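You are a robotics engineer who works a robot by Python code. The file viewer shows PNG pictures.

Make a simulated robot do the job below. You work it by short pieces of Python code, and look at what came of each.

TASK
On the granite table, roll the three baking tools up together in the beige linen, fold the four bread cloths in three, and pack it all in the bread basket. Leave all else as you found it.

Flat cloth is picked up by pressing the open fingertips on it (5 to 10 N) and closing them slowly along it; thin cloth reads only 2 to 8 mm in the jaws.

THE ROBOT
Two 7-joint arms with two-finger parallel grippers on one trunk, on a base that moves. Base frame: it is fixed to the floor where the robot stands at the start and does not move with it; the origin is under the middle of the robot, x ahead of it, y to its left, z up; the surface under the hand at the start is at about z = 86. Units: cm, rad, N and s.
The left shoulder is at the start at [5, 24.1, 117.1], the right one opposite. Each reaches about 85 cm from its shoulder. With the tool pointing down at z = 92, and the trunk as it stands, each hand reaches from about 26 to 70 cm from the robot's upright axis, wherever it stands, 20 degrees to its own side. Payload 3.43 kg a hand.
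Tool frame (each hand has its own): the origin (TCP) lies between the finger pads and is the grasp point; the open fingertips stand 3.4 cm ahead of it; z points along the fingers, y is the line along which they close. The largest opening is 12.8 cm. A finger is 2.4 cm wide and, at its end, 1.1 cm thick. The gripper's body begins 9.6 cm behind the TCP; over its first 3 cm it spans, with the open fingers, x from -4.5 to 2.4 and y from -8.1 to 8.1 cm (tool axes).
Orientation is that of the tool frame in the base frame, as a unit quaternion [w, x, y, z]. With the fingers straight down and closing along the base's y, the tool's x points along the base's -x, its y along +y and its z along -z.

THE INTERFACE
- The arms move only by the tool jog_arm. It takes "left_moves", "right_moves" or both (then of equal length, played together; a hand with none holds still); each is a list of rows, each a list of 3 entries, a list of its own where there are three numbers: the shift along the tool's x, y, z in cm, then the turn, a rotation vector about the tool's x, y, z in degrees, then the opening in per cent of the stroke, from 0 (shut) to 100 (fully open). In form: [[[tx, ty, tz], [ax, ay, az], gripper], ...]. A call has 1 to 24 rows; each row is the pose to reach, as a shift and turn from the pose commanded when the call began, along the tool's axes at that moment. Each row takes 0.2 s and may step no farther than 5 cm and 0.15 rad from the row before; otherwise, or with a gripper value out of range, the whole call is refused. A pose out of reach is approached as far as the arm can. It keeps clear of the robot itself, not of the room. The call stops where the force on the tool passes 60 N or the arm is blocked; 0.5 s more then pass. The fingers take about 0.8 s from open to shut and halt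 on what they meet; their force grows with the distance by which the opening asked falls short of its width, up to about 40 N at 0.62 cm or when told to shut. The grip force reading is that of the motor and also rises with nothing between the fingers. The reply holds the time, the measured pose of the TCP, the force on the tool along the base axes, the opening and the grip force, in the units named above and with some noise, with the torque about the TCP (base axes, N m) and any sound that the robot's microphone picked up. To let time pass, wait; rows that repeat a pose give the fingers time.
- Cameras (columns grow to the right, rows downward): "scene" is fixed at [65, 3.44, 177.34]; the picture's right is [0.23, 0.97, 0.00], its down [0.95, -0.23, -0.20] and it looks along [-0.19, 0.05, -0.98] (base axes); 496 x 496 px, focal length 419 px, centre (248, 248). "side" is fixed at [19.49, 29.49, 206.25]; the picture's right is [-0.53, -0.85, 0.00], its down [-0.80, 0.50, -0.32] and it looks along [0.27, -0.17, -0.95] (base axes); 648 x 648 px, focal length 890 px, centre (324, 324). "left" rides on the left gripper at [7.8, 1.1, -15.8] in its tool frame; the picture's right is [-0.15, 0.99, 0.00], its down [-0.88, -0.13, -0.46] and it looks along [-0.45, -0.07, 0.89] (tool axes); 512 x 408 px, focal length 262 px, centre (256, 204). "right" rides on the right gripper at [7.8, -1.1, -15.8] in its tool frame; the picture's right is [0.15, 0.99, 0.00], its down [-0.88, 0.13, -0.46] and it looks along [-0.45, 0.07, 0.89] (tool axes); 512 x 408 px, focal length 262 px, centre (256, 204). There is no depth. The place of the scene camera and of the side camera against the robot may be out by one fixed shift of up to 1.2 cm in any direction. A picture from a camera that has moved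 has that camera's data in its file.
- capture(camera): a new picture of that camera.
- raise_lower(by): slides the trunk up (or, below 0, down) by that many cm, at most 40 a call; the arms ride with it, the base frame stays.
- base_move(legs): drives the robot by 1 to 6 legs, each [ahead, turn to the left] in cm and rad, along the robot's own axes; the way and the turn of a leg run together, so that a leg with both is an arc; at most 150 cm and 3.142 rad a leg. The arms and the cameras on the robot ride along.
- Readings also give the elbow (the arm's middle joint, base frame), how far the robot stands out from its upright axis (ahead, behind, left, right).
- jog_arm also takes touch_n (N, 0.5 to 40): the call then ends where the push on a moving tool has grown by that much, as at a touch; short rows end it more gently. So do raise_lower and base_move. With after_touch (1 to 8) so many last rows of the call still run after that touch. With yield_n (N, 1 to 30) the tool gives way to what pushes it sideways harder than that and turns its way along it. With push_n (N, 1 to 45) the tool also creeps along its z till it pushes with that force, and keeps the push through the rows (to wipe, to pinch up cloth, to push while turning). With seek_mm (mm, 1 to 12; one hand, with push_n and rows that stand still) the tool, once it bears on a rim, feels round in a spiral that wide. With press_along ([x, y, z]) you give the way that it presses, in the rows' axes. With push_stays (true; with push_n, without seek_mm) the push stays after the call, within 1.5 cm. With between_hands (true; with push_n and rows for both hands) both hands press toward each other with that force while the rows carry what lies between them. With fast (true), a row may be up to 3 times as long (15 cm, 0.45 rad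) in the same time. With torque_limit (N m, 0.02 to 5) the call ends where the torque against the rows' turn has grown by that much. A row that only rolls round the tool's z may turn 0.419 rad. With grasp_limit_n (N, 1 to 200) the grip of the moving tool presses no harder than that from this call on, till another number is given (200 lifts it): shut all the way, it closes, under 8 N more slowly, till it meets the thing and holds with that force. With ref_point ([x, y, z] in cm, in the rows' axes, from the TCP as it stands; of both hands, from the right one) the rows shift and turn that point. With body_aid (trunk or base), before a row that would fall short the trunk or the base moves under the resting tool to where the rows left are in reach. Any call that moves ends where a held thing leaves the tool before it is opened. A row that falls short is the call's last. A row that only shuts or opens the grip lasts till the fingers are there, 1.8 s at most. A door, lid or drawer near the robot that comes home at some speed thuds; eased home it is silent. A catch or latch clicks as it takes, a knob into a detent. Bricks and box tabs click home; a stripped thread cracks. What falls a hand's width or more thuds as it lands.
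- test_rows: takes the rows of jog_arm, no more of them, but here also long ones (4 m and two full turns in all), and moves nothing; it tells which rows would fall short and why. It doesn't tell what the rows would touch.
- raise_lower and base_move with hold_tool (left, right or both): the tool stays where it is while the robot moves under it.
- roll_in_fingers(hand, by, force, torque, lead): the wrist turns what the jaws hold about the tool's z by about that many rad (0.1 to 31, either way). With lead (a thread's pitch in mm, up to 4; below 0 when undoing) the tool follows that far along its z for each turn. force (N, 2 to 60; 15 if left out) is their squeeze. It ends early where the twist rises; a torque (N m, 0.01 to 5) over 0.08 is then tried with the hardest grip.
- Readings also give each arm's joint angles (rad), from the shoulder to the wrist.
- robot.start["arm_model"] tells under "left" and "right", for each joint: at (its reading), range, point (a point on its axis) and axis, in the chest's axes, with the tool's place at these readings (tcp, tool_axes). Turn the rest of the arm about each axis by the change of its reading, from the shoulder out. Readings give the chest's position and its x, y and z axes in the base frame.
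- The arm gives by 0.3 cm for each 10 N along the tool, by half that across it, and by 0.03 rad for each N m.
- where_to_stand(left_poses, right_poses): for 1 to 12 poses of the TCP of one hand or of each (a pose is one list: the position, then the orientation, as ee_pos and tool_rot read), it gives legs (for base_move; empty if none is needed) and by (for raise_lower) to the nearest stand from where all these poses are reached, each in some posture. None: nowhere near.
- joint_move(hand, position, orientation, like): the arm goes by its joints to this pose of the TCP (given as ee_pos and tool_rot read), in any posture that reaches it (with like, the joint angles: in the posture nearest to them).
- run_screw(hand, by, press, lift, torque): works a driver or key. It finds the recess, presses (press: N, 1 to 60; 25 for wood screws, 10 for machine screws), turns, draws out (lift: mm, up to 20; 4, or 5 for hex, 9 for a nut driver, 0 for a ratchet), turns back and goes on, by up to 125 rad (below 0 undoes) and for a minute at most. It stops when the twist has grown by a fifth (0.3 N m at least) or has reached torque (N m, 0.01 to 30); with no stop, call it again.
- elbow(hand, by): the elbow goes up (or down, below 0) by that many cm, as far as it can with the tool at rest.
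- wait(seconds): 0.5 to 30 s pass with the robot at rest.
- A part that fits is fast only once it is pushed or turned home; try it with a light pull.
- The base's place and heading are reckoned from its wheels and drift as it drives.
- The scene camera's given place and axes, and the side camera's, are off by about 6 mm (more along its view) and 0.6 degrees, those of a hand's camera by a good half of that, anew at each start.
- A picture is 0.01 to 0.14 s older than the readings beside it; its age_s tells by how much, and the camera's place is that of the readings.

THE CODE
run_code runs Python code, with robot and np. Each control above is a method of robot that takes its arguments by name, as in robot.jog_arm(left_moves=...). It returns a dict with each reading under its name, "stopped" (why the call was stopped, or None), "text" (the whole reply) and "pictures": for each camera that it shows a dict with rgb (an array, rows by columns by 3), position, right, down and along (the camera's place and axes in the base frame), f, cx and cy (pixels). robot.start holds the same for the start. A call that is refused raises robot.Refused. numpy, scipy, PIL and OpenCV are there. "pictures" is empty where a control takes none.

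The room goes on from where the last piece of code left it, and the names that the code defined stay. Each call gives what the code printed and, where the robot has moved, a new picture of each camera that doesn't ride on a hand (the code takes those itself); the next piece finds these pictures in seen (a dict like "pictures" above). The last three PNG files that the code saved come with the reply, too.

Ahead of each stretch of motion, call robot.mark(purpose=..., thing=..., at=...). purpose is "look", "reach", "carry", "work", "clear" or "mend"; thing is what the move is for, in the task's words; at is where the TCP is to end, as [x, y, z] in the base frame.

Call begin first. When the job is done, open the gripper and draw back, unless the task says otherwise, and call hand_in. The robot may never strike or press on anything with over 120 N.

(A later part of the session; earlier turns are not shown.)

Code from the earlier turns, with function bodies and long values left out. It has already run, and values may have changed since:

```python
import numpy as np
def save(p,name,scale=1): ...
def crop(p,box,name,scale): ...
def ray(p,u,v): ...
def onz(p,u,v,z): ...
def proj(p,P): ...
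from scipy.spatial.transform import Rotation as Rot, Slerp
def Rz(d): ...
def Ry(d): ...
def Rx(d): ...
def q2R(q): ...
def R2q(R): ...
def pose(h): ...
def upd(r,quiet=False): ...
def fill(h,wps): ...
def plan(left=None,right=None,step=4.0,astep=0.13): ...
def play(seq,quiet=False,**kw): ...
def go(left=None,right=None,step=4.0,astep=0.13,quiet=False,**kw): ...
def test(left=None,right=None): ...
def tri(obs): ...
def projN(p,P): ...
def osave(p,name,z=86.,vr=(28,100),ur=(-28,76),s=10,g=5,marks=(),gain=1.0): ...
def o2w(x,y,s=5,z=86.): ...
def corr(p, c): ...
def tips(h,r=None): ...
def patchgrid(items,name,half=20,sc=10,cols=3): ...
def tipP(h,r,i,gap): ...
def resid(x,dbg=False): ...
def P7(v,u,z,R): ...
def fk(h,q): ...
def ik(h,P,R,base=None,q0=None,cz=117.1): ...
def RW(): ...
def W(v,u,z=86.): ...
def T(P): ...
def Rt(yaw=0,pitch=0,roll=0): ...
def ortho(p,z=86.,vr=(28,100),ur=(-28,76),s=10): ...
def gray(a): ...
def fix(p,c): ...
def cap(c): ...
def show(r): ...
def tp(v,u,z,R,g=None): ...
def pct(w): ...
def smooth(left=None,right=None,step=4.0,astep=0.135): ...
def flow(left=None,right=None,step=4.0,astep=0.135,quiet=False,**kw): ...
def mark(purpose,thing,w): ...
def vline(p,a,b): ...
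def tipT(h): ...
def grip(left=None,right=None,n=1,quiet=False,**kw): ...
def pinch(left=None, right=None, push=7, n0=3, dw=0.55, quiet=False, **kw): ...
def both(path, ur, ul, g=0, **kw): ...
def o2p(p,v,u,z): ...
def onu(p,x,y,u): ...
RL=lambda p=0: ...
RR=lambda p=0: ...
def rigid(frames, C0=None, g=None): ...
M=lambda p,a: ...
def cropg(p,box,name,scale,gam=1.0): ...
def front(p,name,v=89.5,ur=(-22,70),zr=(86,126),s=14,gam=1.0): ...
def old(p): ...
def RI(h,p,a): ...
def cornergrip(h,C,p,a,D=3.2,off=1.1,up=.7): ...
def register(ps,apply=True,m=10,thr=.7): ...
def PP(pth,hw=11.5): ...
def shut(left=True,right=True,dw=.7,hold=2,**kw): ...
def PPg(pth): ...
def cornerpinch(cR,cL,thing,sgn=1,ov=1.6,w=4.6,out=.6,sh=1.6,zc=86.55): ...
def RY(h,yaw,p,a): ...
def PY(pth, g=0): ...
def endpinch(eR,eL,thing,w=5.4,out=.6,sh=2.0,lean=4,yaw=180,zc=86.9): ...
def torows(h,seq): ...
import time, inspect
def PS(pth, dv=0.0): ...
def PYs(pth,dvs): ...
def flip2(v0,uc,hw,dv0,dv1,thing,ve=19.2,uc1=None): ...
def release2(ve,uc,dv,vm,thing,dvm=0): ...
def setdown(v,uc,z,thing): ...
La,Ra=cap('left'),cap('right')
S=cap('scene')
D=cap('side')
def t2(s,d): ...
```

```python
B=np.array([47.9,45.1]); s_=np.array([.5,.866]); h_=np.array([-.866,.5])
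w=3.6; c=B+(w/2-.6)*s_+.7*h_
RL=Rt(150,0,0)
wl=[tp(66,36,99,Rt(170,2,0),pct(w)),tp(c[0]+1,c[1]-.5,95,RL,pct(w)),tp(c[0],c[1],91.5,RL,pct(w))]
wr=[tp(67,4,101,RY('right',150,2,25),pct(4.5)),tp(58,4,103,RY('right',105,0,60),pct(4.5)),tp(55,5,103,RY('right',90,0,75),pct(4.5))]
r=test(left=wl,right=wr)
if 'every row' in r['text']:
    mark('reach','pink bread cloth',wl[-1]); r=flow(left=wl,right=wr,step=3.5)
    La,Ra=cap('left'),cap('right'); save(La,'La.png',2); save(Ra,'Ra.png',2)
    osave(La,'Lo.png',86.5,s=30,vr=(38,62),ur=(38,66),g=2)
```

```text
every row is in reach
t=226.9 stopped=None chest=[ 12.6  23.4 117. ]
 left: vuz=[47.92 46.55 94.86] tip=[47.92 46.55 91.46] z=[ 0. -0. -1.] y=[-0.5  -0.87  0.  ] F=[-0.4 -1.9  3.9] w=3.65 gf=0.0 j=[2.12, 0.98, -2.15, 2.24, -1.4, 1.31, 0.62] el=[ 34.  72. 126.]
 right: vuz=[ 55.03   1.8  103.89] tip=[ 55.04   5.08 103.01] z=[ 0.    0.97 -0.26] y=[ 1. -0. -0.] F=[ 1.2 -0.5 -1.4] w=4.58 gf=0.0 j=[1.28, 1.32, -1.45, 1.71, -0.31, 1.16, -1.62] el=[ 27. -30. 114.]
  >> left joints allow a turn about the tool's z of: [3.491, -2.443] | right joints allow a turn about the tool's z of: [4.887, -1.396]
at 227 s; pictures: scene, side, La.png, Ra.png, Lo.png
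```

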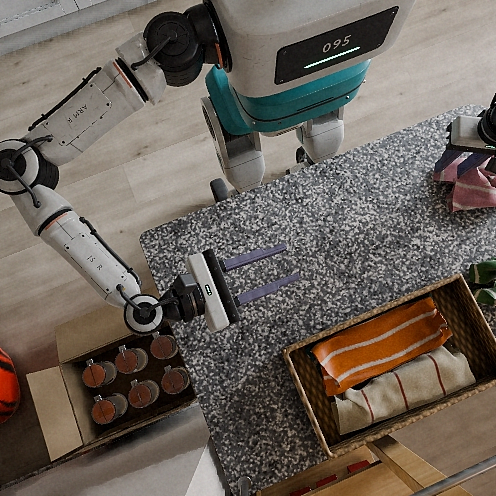

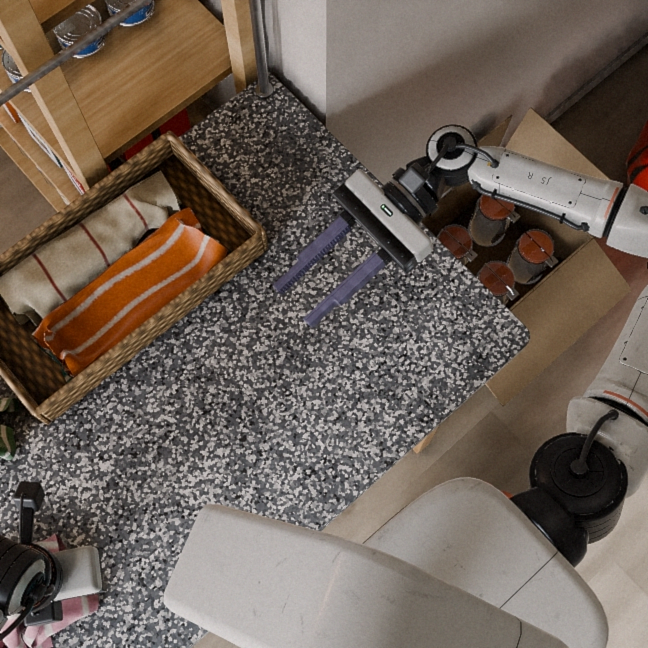

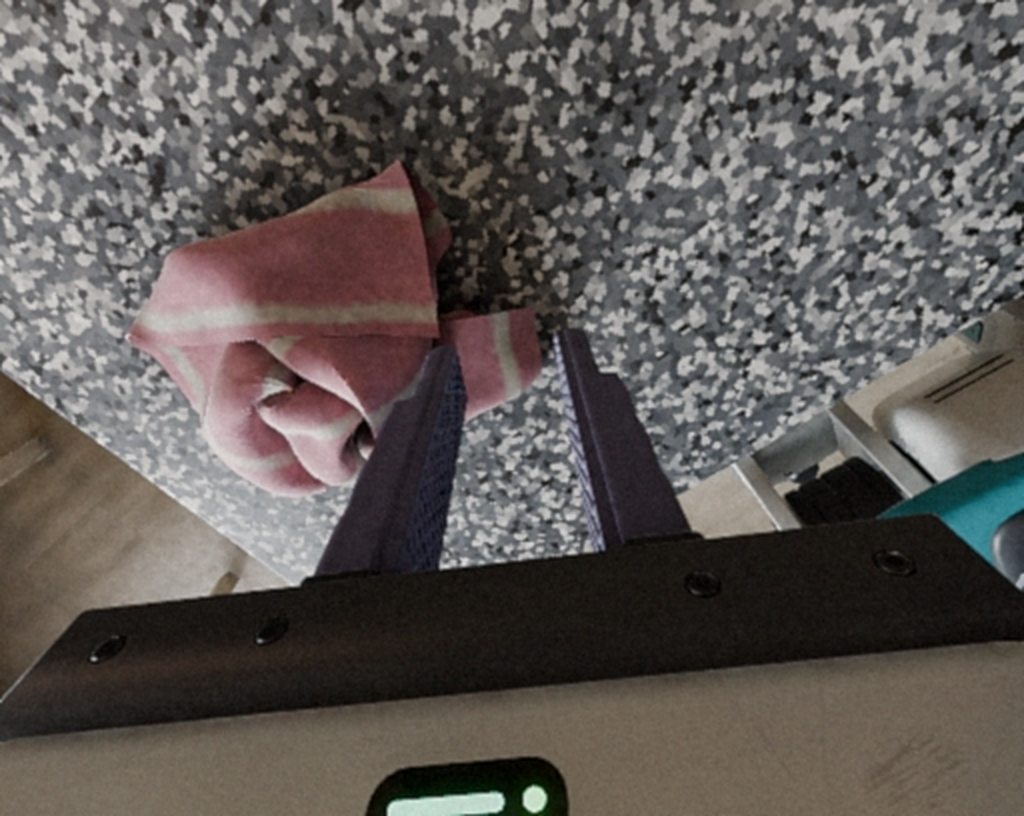

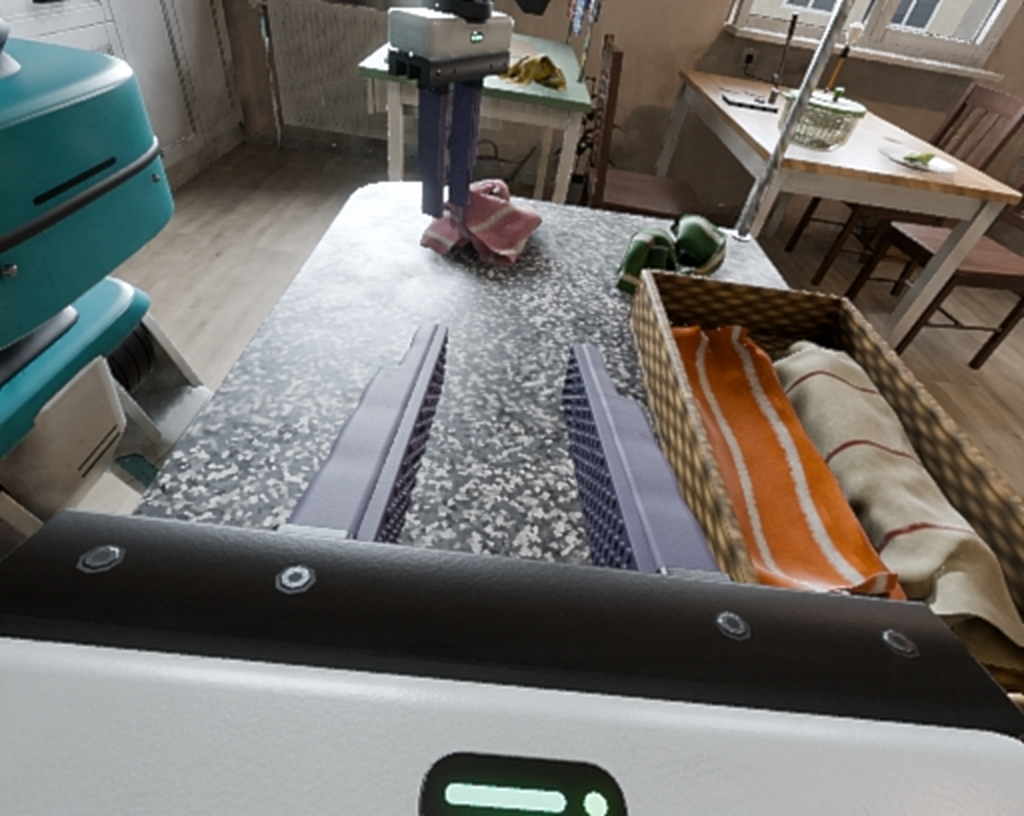

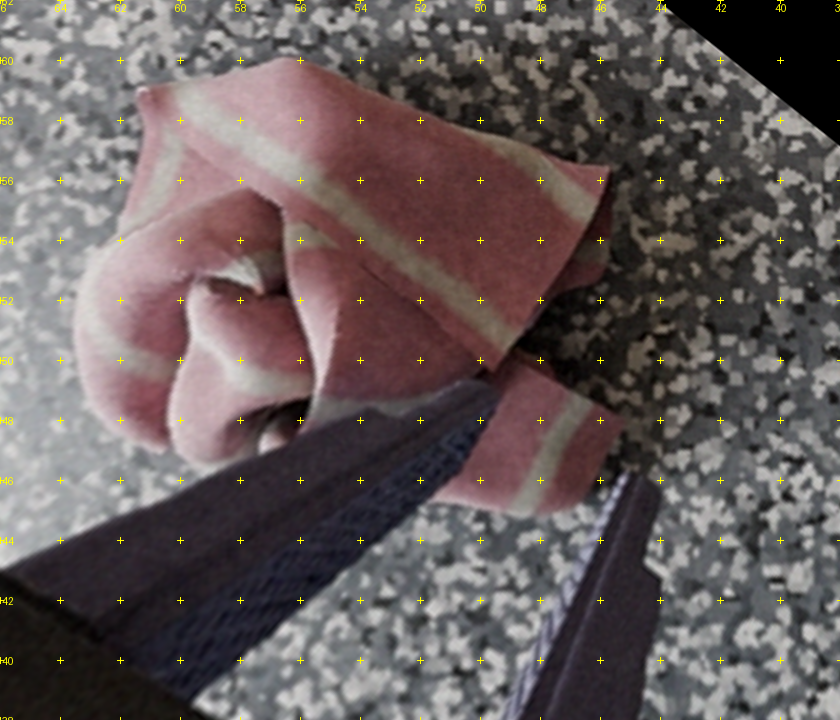

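```python
def avg(cam,n=4):
    ps=[cap(cam) for _ in range(n)]; p=dict(ps[0]); p['rgb']=np.mean([q['rgb'] for q in ps],0).astype(np.uint8); return p
La=avg('left'); Ra=avg('right')
cropg(La,(170,70,300,230),'a.png',7,.8); cropg(Ra,(200,80,280,140),'b.png',12,.8)
print(T(tri([(La,535/2,308/2),(S,416+16.5,135+45.5),(D,680/7,515+458/7)])[0]))
```

```text
[47.86485457 45.09489006 86.47895496]
at 227 s; pictures: a.png, b.png
```

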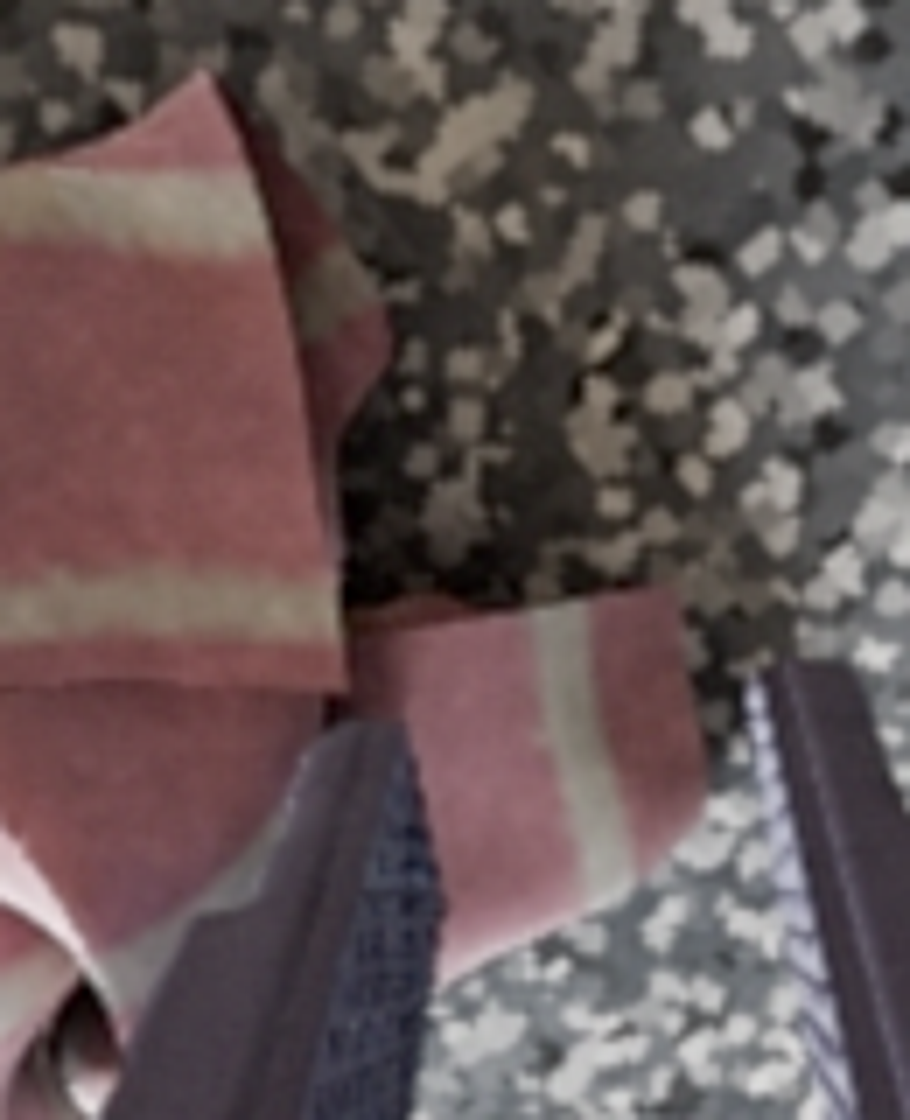

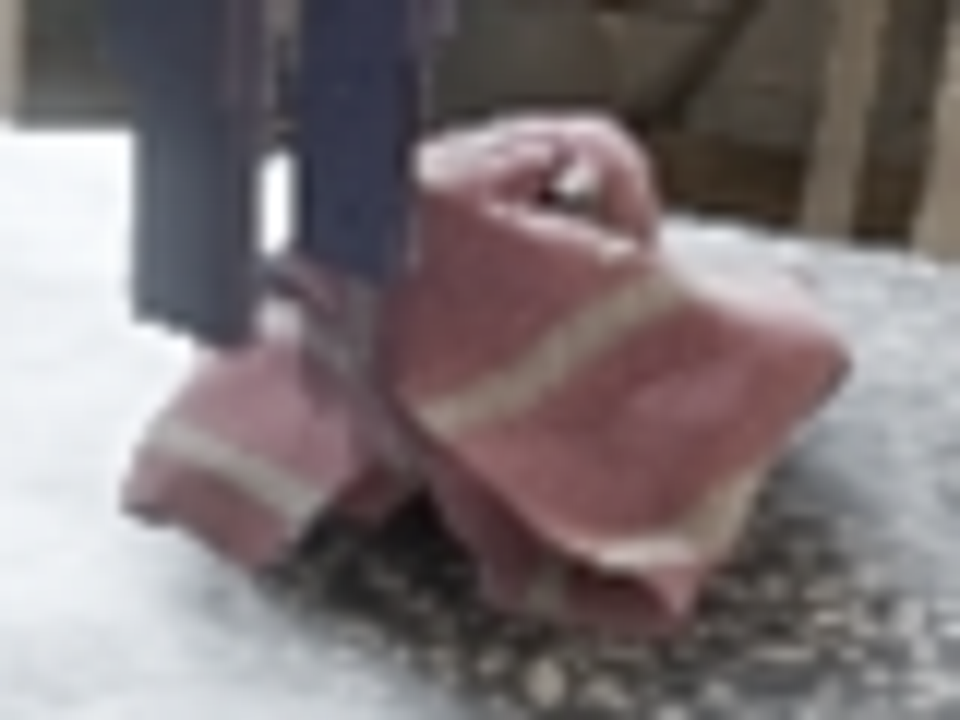

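```python
c=B+(3.6/2-.9)*s_+.6*h_
wl=[tp(c[0],c[1],88.8,RL,pct(3.6)),tp(c[0],c[1],86.6,RL,pct(3.6))]
mark('reach','pink bread cloth',wl[-1]); flow(left=wl,step=[2,1.2],quiet=True)
mark('work','pink bread cloth',tp(*(c+1.2*s_),86.1,RL))
r=pinch(left=tuple(1.2*s_),push=9)
La,Ra=cap('left'),cap('right'); save(La,'La.png',2); cropg(Ra,(190,70,290,150),'b.png',9,.8)
```

```text
t=230.8 stopped=None chest=[ 12.6  23.3 117.1]
 left: vuz=[48.46 47.08 89.61] tip=[48.48 47.07 86.21] z=[ 0.01 -0.   -1.  ] y=[-0.5  -0.86 -0.  ] F=[-0.2 -3.8 10.9] w=0.87 gf=28.2 j=[1.99, 0.97, -2.2, 2.21, -1.55, 1.21, 0.64] el=[ 35.  72. 124.]
 right: vuz=[ 54.97   1.76 103.9 ] tip=[ 54.98   5.04 103.02] z=[ 0.    0.97 -0.26] y=[ 1. -0. -0.] F=[ 1.  -0.9 -1.8] w=4.58 gf=0.1 j=[1.28, 1.32, -1.45, 1.71, -0.32, 1.16, -1.61] el=[ 27. -30. 114.]
  >> left joints allow a turn about the tool's z of: [3.491, -2.269]
at 231 s; pictures: scene, side, La.png, b.png
```

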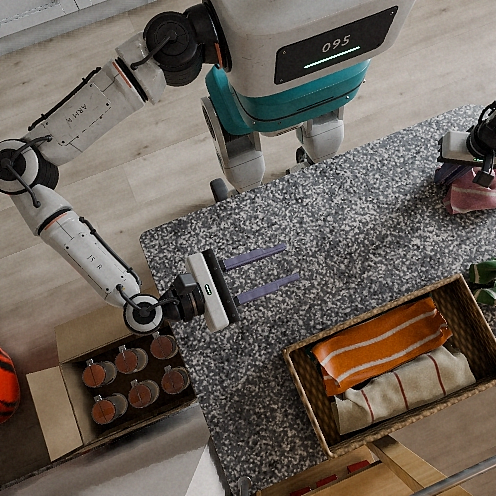

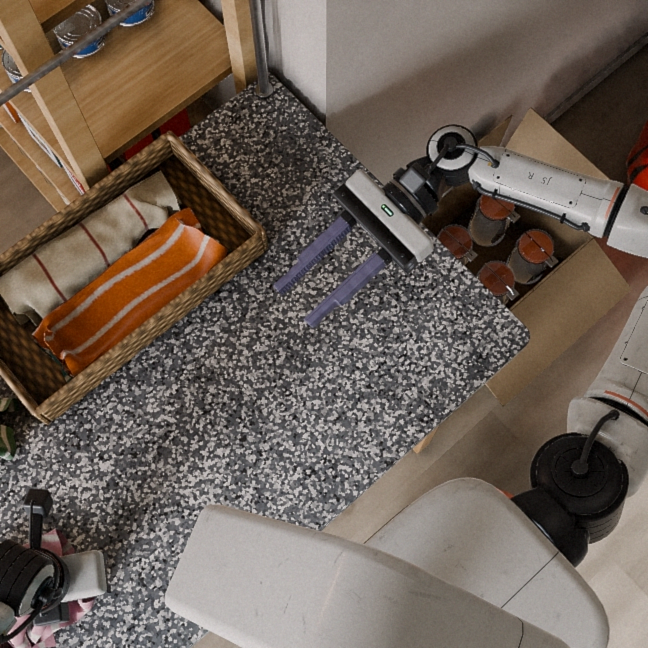

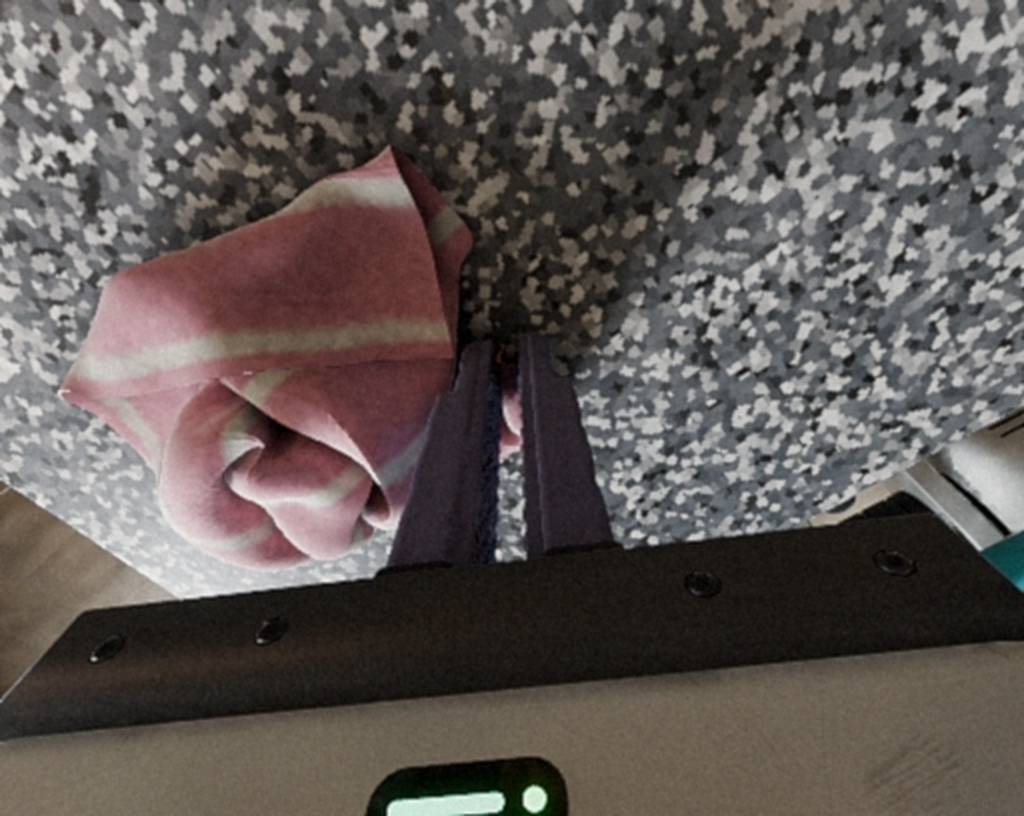

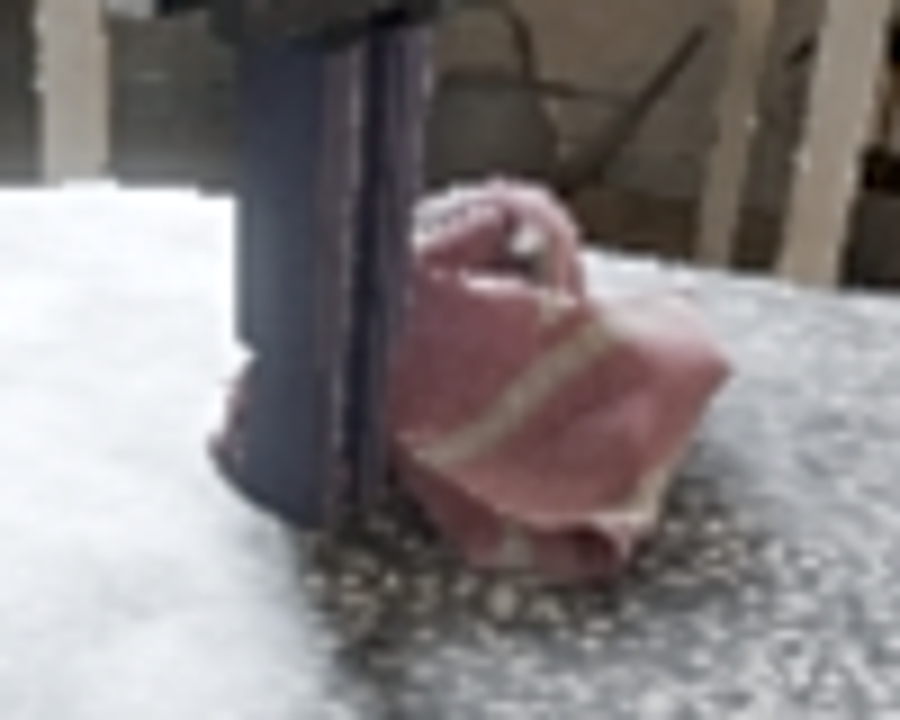

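```python
wl=[tp(49,44,94,RY('left',145,0,0),0),tp(51,37,110,RY('left',95,0,10),0),tp(53,31,125,RY('left',35,0,24),0),tp(54,28,133,RY('left',0,0,30),0)]
r=test(left=wl)
if 'every row' in r['text']:
    mark('carry','pink bread cloth',wl[-1]); r=flow(left=wl,step=[2,3,3,2.5],astep=.14)
    time.sleep(2)
    La,Ra=cap('left'),cap('right'); save(La,'La.png',2); save(Ra,'Ra.png',2)
```

```text
every row is in reach
t=235.9 stopped=None chest=[ 12.6  23.4 117. ]
 left: vuz=[ 54.44  29.88 135.34] tip=[ 54.41  28.18 132.39] z=[-0.01 -0.5  -0.87] y=[-0.    0.87 -0.5 ] F=[ 2.5 -0.2 -0.4] w=0.17 gf=39.8 j=[2.2, 0.41, -1.22, 1.12, -0.89, 1.87, -2.02] el=[ 41.  58. 135.]
 right: vuz=[ 55.02   1.81 103.91] tip=[ 55.03   5.09 103.03] z=[ 0.    0.97 -0.26] y=[ 1. -0. -0.] F=[ 1.9  0.1 -2.3] w=4.58 gf=0.1 j=[1.28, 1.32, -1.45, 1.71, -0.32, 1.16, -1.61] el=[ 27. -30. 114.]
  >> left joints allow a turn about the tool's z of: [1.047, -5.585]
at 238 s; pictures: scene, side, La.png, Ra.png
```

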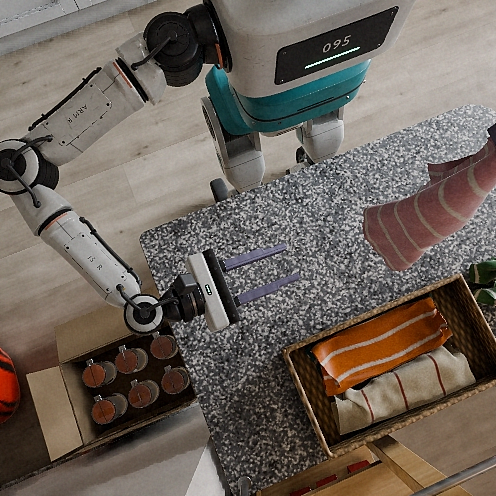

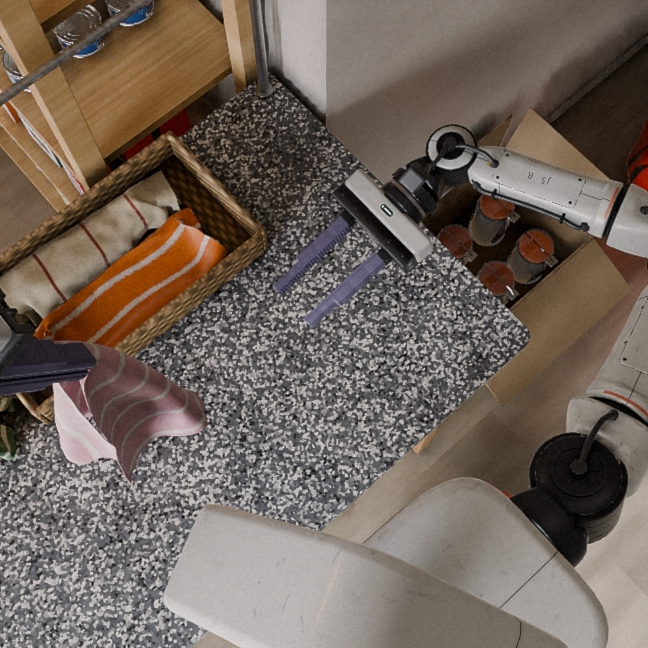

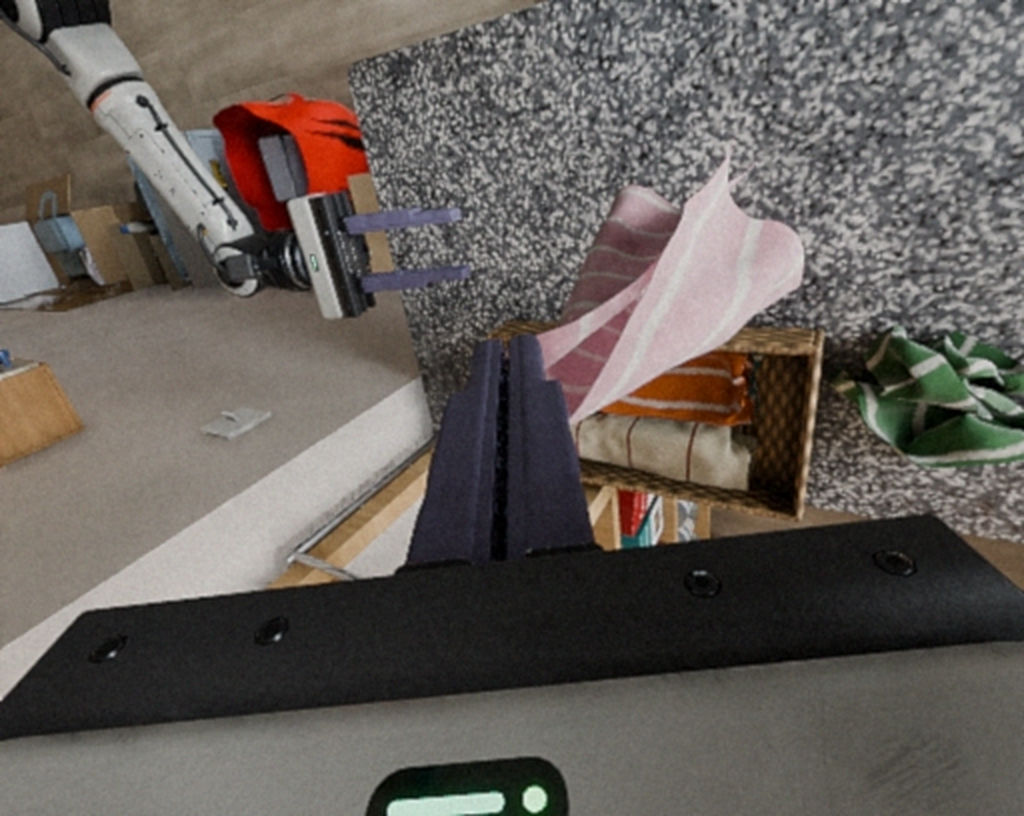

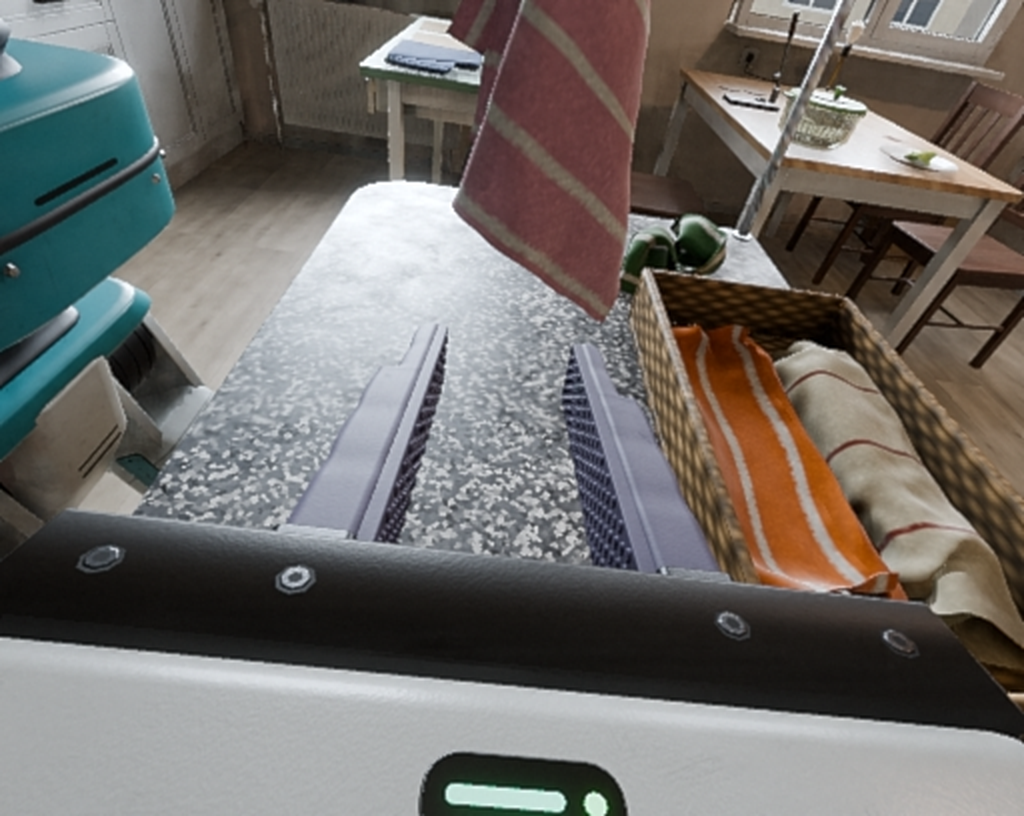

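```python
La=avg('left'); Ra=avg('right'); S=avg('scene'); D=avg('side')
cropg(La,(250,60,420,230),'a.png',6,1.2); cropg(D,(30,325,220,495),'b.png',5.5,.8); cropg(S,(350,110,496,285),'c.png',6,.7)
```

```text
at 240 s; pictures: a.png, b.png, c.png
```

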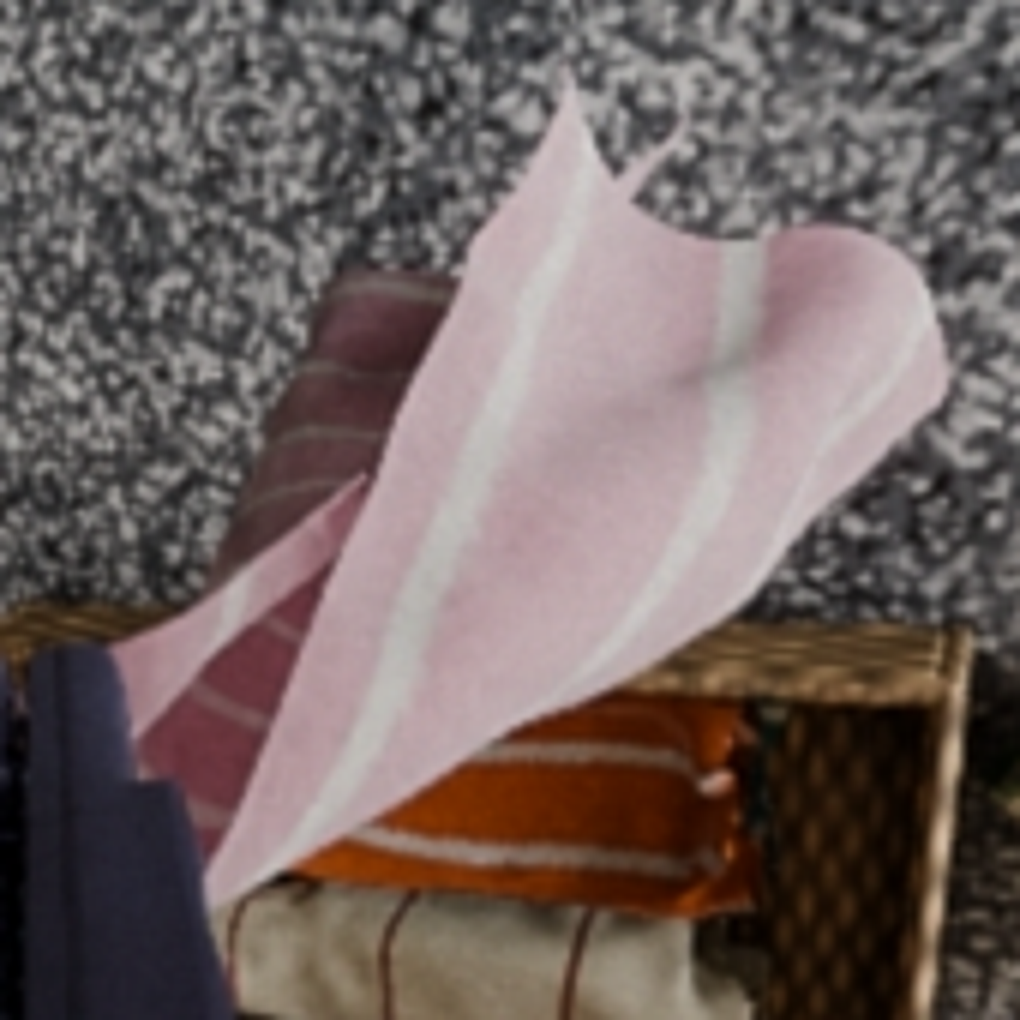

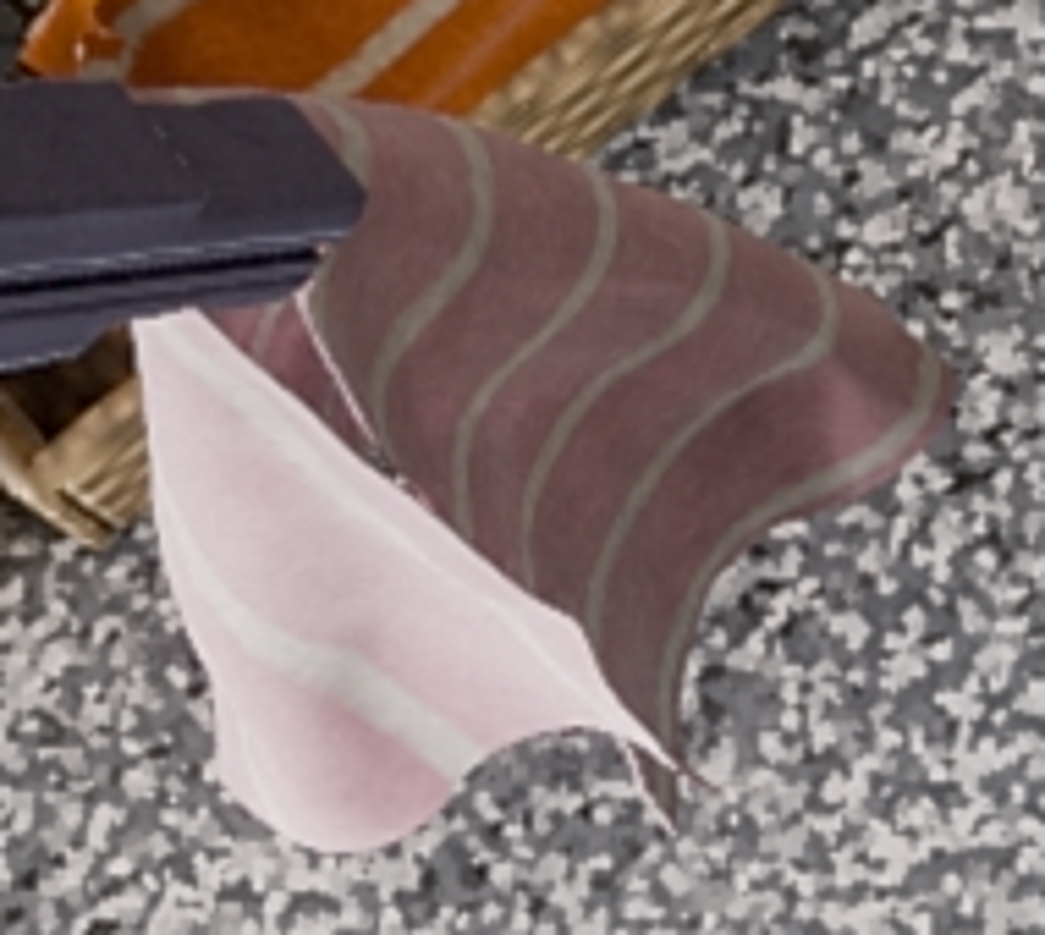

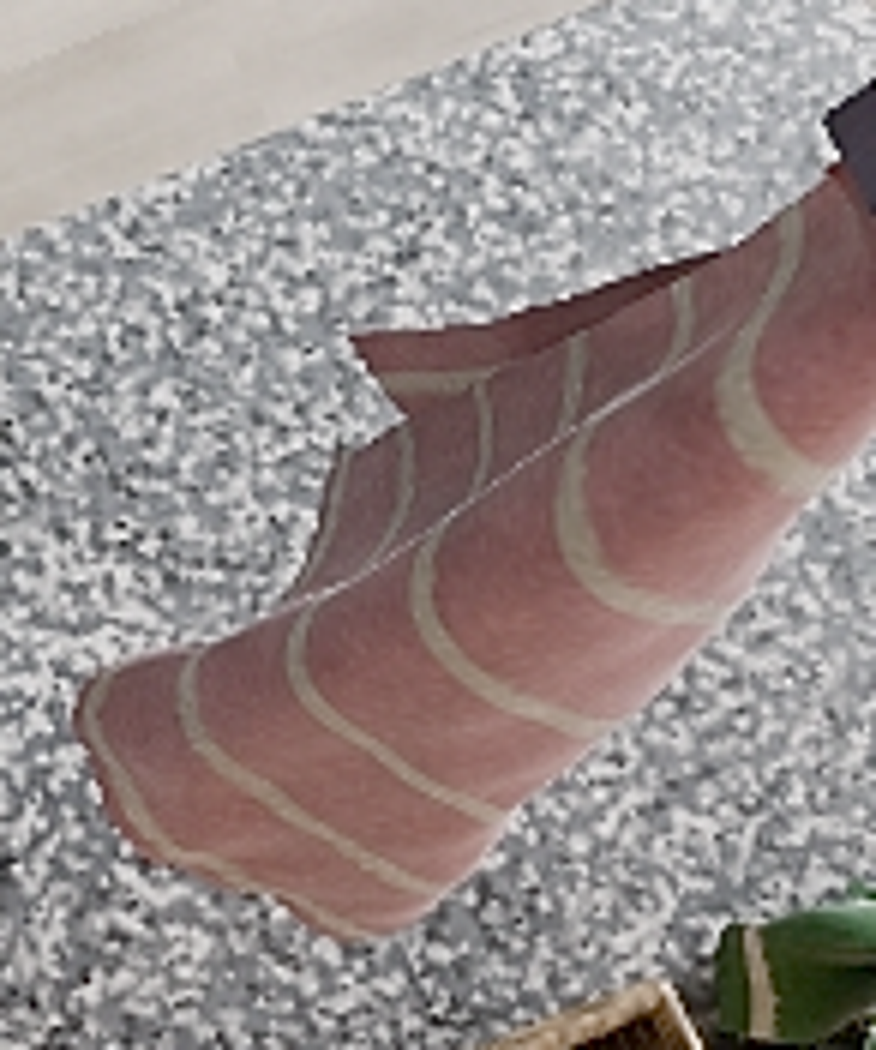

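```python
fa=lambda x,y:(La,250+x/6,60+y/6); fb=lambda x,y:(D,30+x/5.5,325+y/5.5); fc=lambda x,y:(S,350+x/6,110+y/6); fr=lambda x,y:(Ra,x/2,y/2)
def t3(*o):
    a=tri(list(o)); return np.round(T(a[0]),1),np.round(a[1],1).tolist()
print('C1',t3(fa(567,68),fb(715,790),fc(350,335)))
print('C1 stripe end',t3(fa(600,170),fb(640,735),fc(385,382)))
print('C1 2nd stripe end',t3(fa(742,238),fb(460,775)))
print('C1 hem kink',t3(fa(472,240),fb(575,620),fc(485,325)))
print('C2',t3(fa(690,110),fb(678,835),fc(335,445)))
print('C2',t3(fb(678,835),fc(335,445)))
for P in [(46,30,104)]: print(proj(Ra,W(*P))*2)
save(Ra,'Ra.png',2)
```

```text
C1 (array([ 48.2,  29.4, 109.5]), [[-0.6, 0.6], [0.5, 1.0], [0.4, 0.2]])
C1 stripe end (array([ 50.1,  29.9, 109.2]), [[-1.8, -1.4], [0.2, 1.5], [1.6, 1.4]])
C1 2nd stripe end (array([ 52. ,  33.1, 108.8]), [[-0.2, 0.2], [0.0, 0.3]])
C1 hem kink (array([ 50.8,  29.2, 116.1]), [[-0.3, 1.2], [0.5, 1.0], [0.0, -0.1]])
C2 (array([ 49.7,  30.8, 102.9]), [[-0.6, -0.0], [-0.3, 0.7], [0.1, 0.2]])
C2 (array([ 49.7,  30.7, 103. ]), [[0.1, 0.0], [0.0, 0.0]])
[400.10398019 126.83038917]
at 240 s; pictures: Ra.png
```

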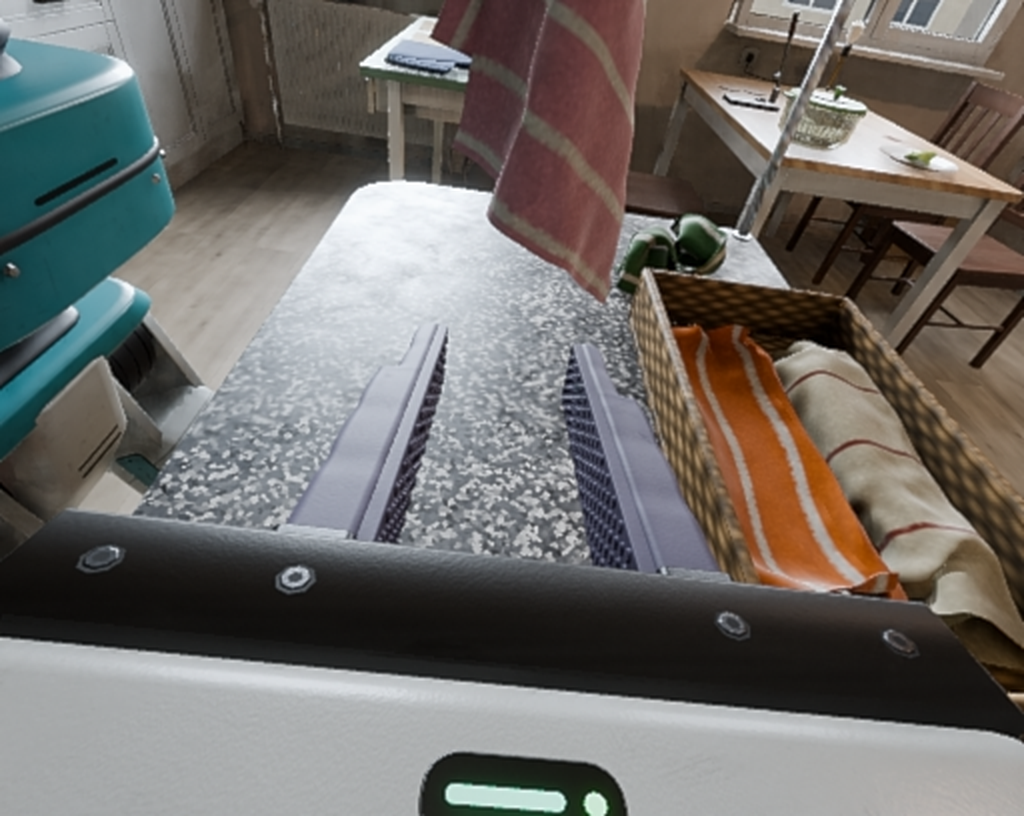

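```python
def Rzx(z,x):
    z=np.array(z,float); z/=np.linalg.norm(z); x=np.array(x,float); x-=z*(x@z); x/=np.linalg.norm(x)
    return RW()@np.column_stack([x,np.cross(z,x),z])
def dirh(az,el=0): a,e=np.radians([az,el]); return np.array([np.cos(a)*np.cos(e),np.sin(a)*np.cos(e),np.sin(e)])
def turnv(R,deg): return RW()@Rot.from_euler('z',deg,degrees=True).as_matrix()@RW().T@R
R0L=RY('left',0,0,30)
wl=[tp(56.5,27.5,133,turnv(R0L,45),0),tp(58,27,133,turnv(R0L,88),0)]
d=dirh(55)
wr=[tp(52,10,103.3,Rzx(dirh(72,-7),[0,0,1]),pct(4.5)),tp(49.5,15,103.5,Rzx(d,[0,0,1]),pct(4.5))]
r=test(left=wl,right=wr)
if 'every row' in r['text']:
    mark('reach','pink bread cloth',wr[-1]); r=flow(left=wl,right=wr,step=2,astep=.11)
    time.sleep(2)
```

```text
right hand would fall short: row 2 (row 2: joint 4 at its end (1 is at the shoulder); short by 0.3 cm and 0.017 rad; the last pose is in reach with the trunk moved by 5.0 cm; with body_aid the robot looks for a place from which the rows are in reach)
at 240 s; pictures: scene, side
```

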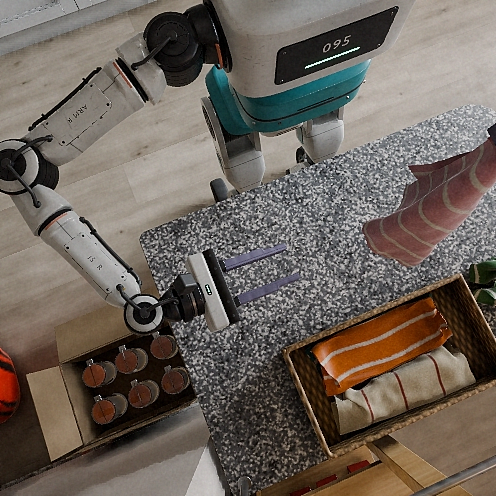

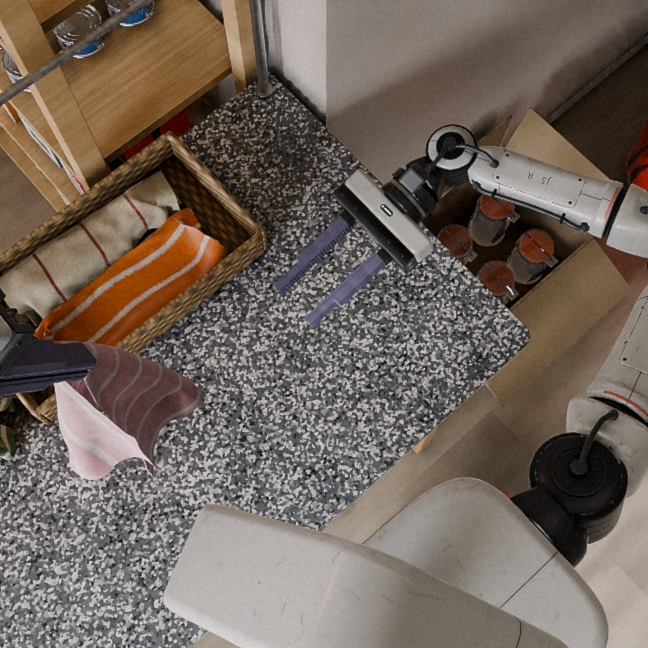

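```python
time.sleep(2); cap('right'); time.sleep(2)
La=avg('left',2); Ra=avg('right',2); S=avg('scene',2); D=avg('side',2)
save(La,'La.png',2); save(Ra,'Ra.png',2); cropg(S,(300,130,496,330),'c.png',5,.7)
```

```text
at 240 s; pictures: La.png, Ra.png, c.png
```

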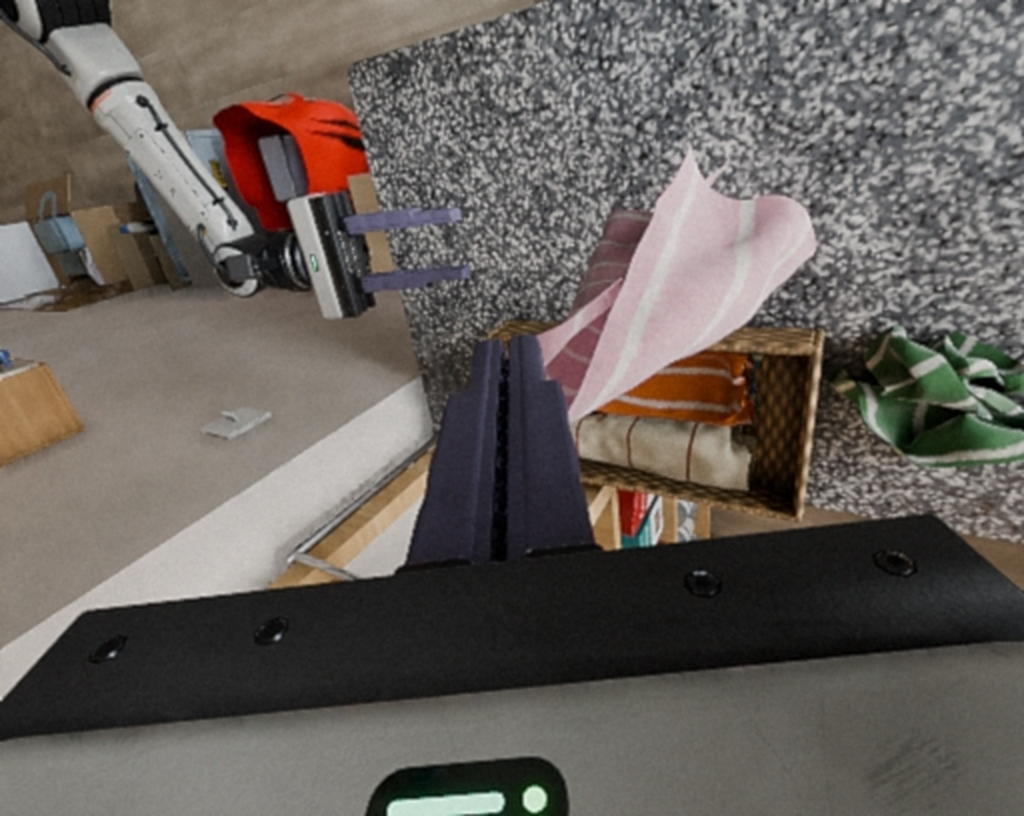

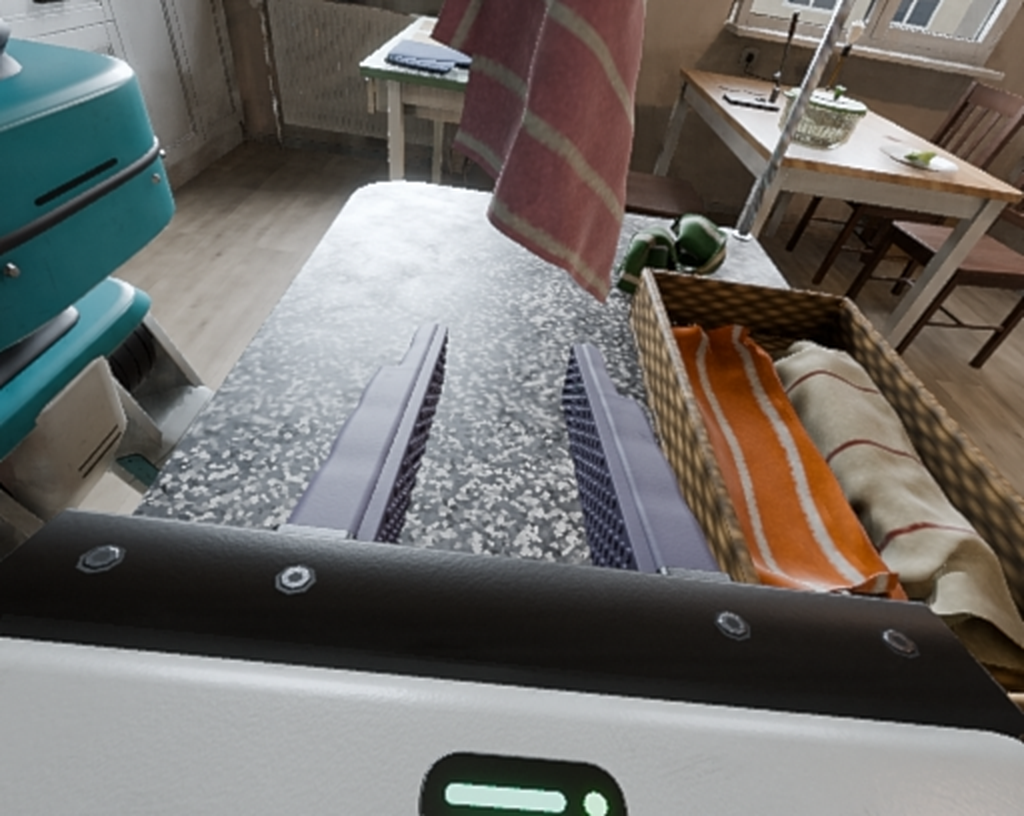

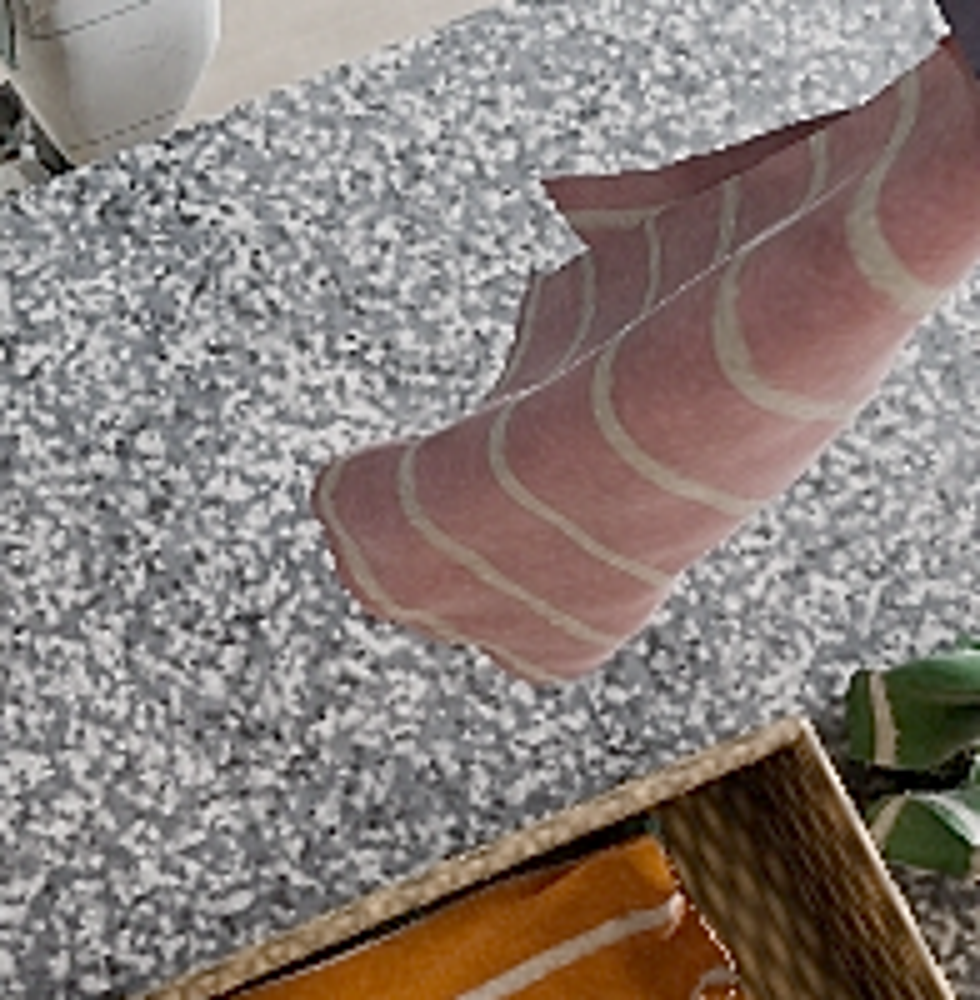

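```python
wl=[tp(57.5,27.5,133,turnv(R0L,48),0),tp(60.5,27,133,turnv(R0L,95),0)]
d=dirh(66)
wr=[tp(54.6,10,103.3,Rzx(dirh(78,-7),[0,0,1]),pct(4.5)),tp(54.2,14.5,103.5,Rzx(d,[0,0,1]),pct(4.5))]
r=test(left=wl,right=wr)
if 'every row' in r['text']:
    mark('reach','pink bread cloth',wr[-1]); r=flow(left=wl,right=wr,step=2,astep=.10,quiet=True)
    r=upd(robot.wait(seconds=2.5))
    time.sleep(2)
    La=cap('left'); Ra=cap('right'); S=cap('scene'); D=cap('side')
    save(La,'La.png',2); save(Ra,'Ra.png',2); cropg(S,(300,130,496,330),'c.png',5,.7)
```

```text
every row is in reach
t=246.3 stopped=None chest=[ 12.6  23.4 117.1]
 left: vuz=[ 58.83  26.83 135.98] tip=[ 60.53  26.97 133.03] z=[ 0.5   0.04 -0.87] y=[-0.86 -0.07 -0.5 ] F=[-0.1 -1.6 -1.2] w=0.17 gf=39.8 j=[2.55, 0.14, -1.65, 1.13, -1.18, 1.78, -0.49] el=[ 35.  50. 143.]
 right: vuz=[ 52.79  11.41 103.51] tip=[ 54.16  14.52 103.5 ] z=[ 0.4   0.92 -0.  ] y=[ 0.92 -0.4   0.01] F=[-0.7 -1.  -1.4] w=4.58 gf=0.1 j=[0.86, 1.39, -1.32, 2.23, 0.37, 0.39, -2.37] el=[ 23. -31. 112.]
at 246 s; pictures: scene, side, La.png, Ra.png, c.png
```

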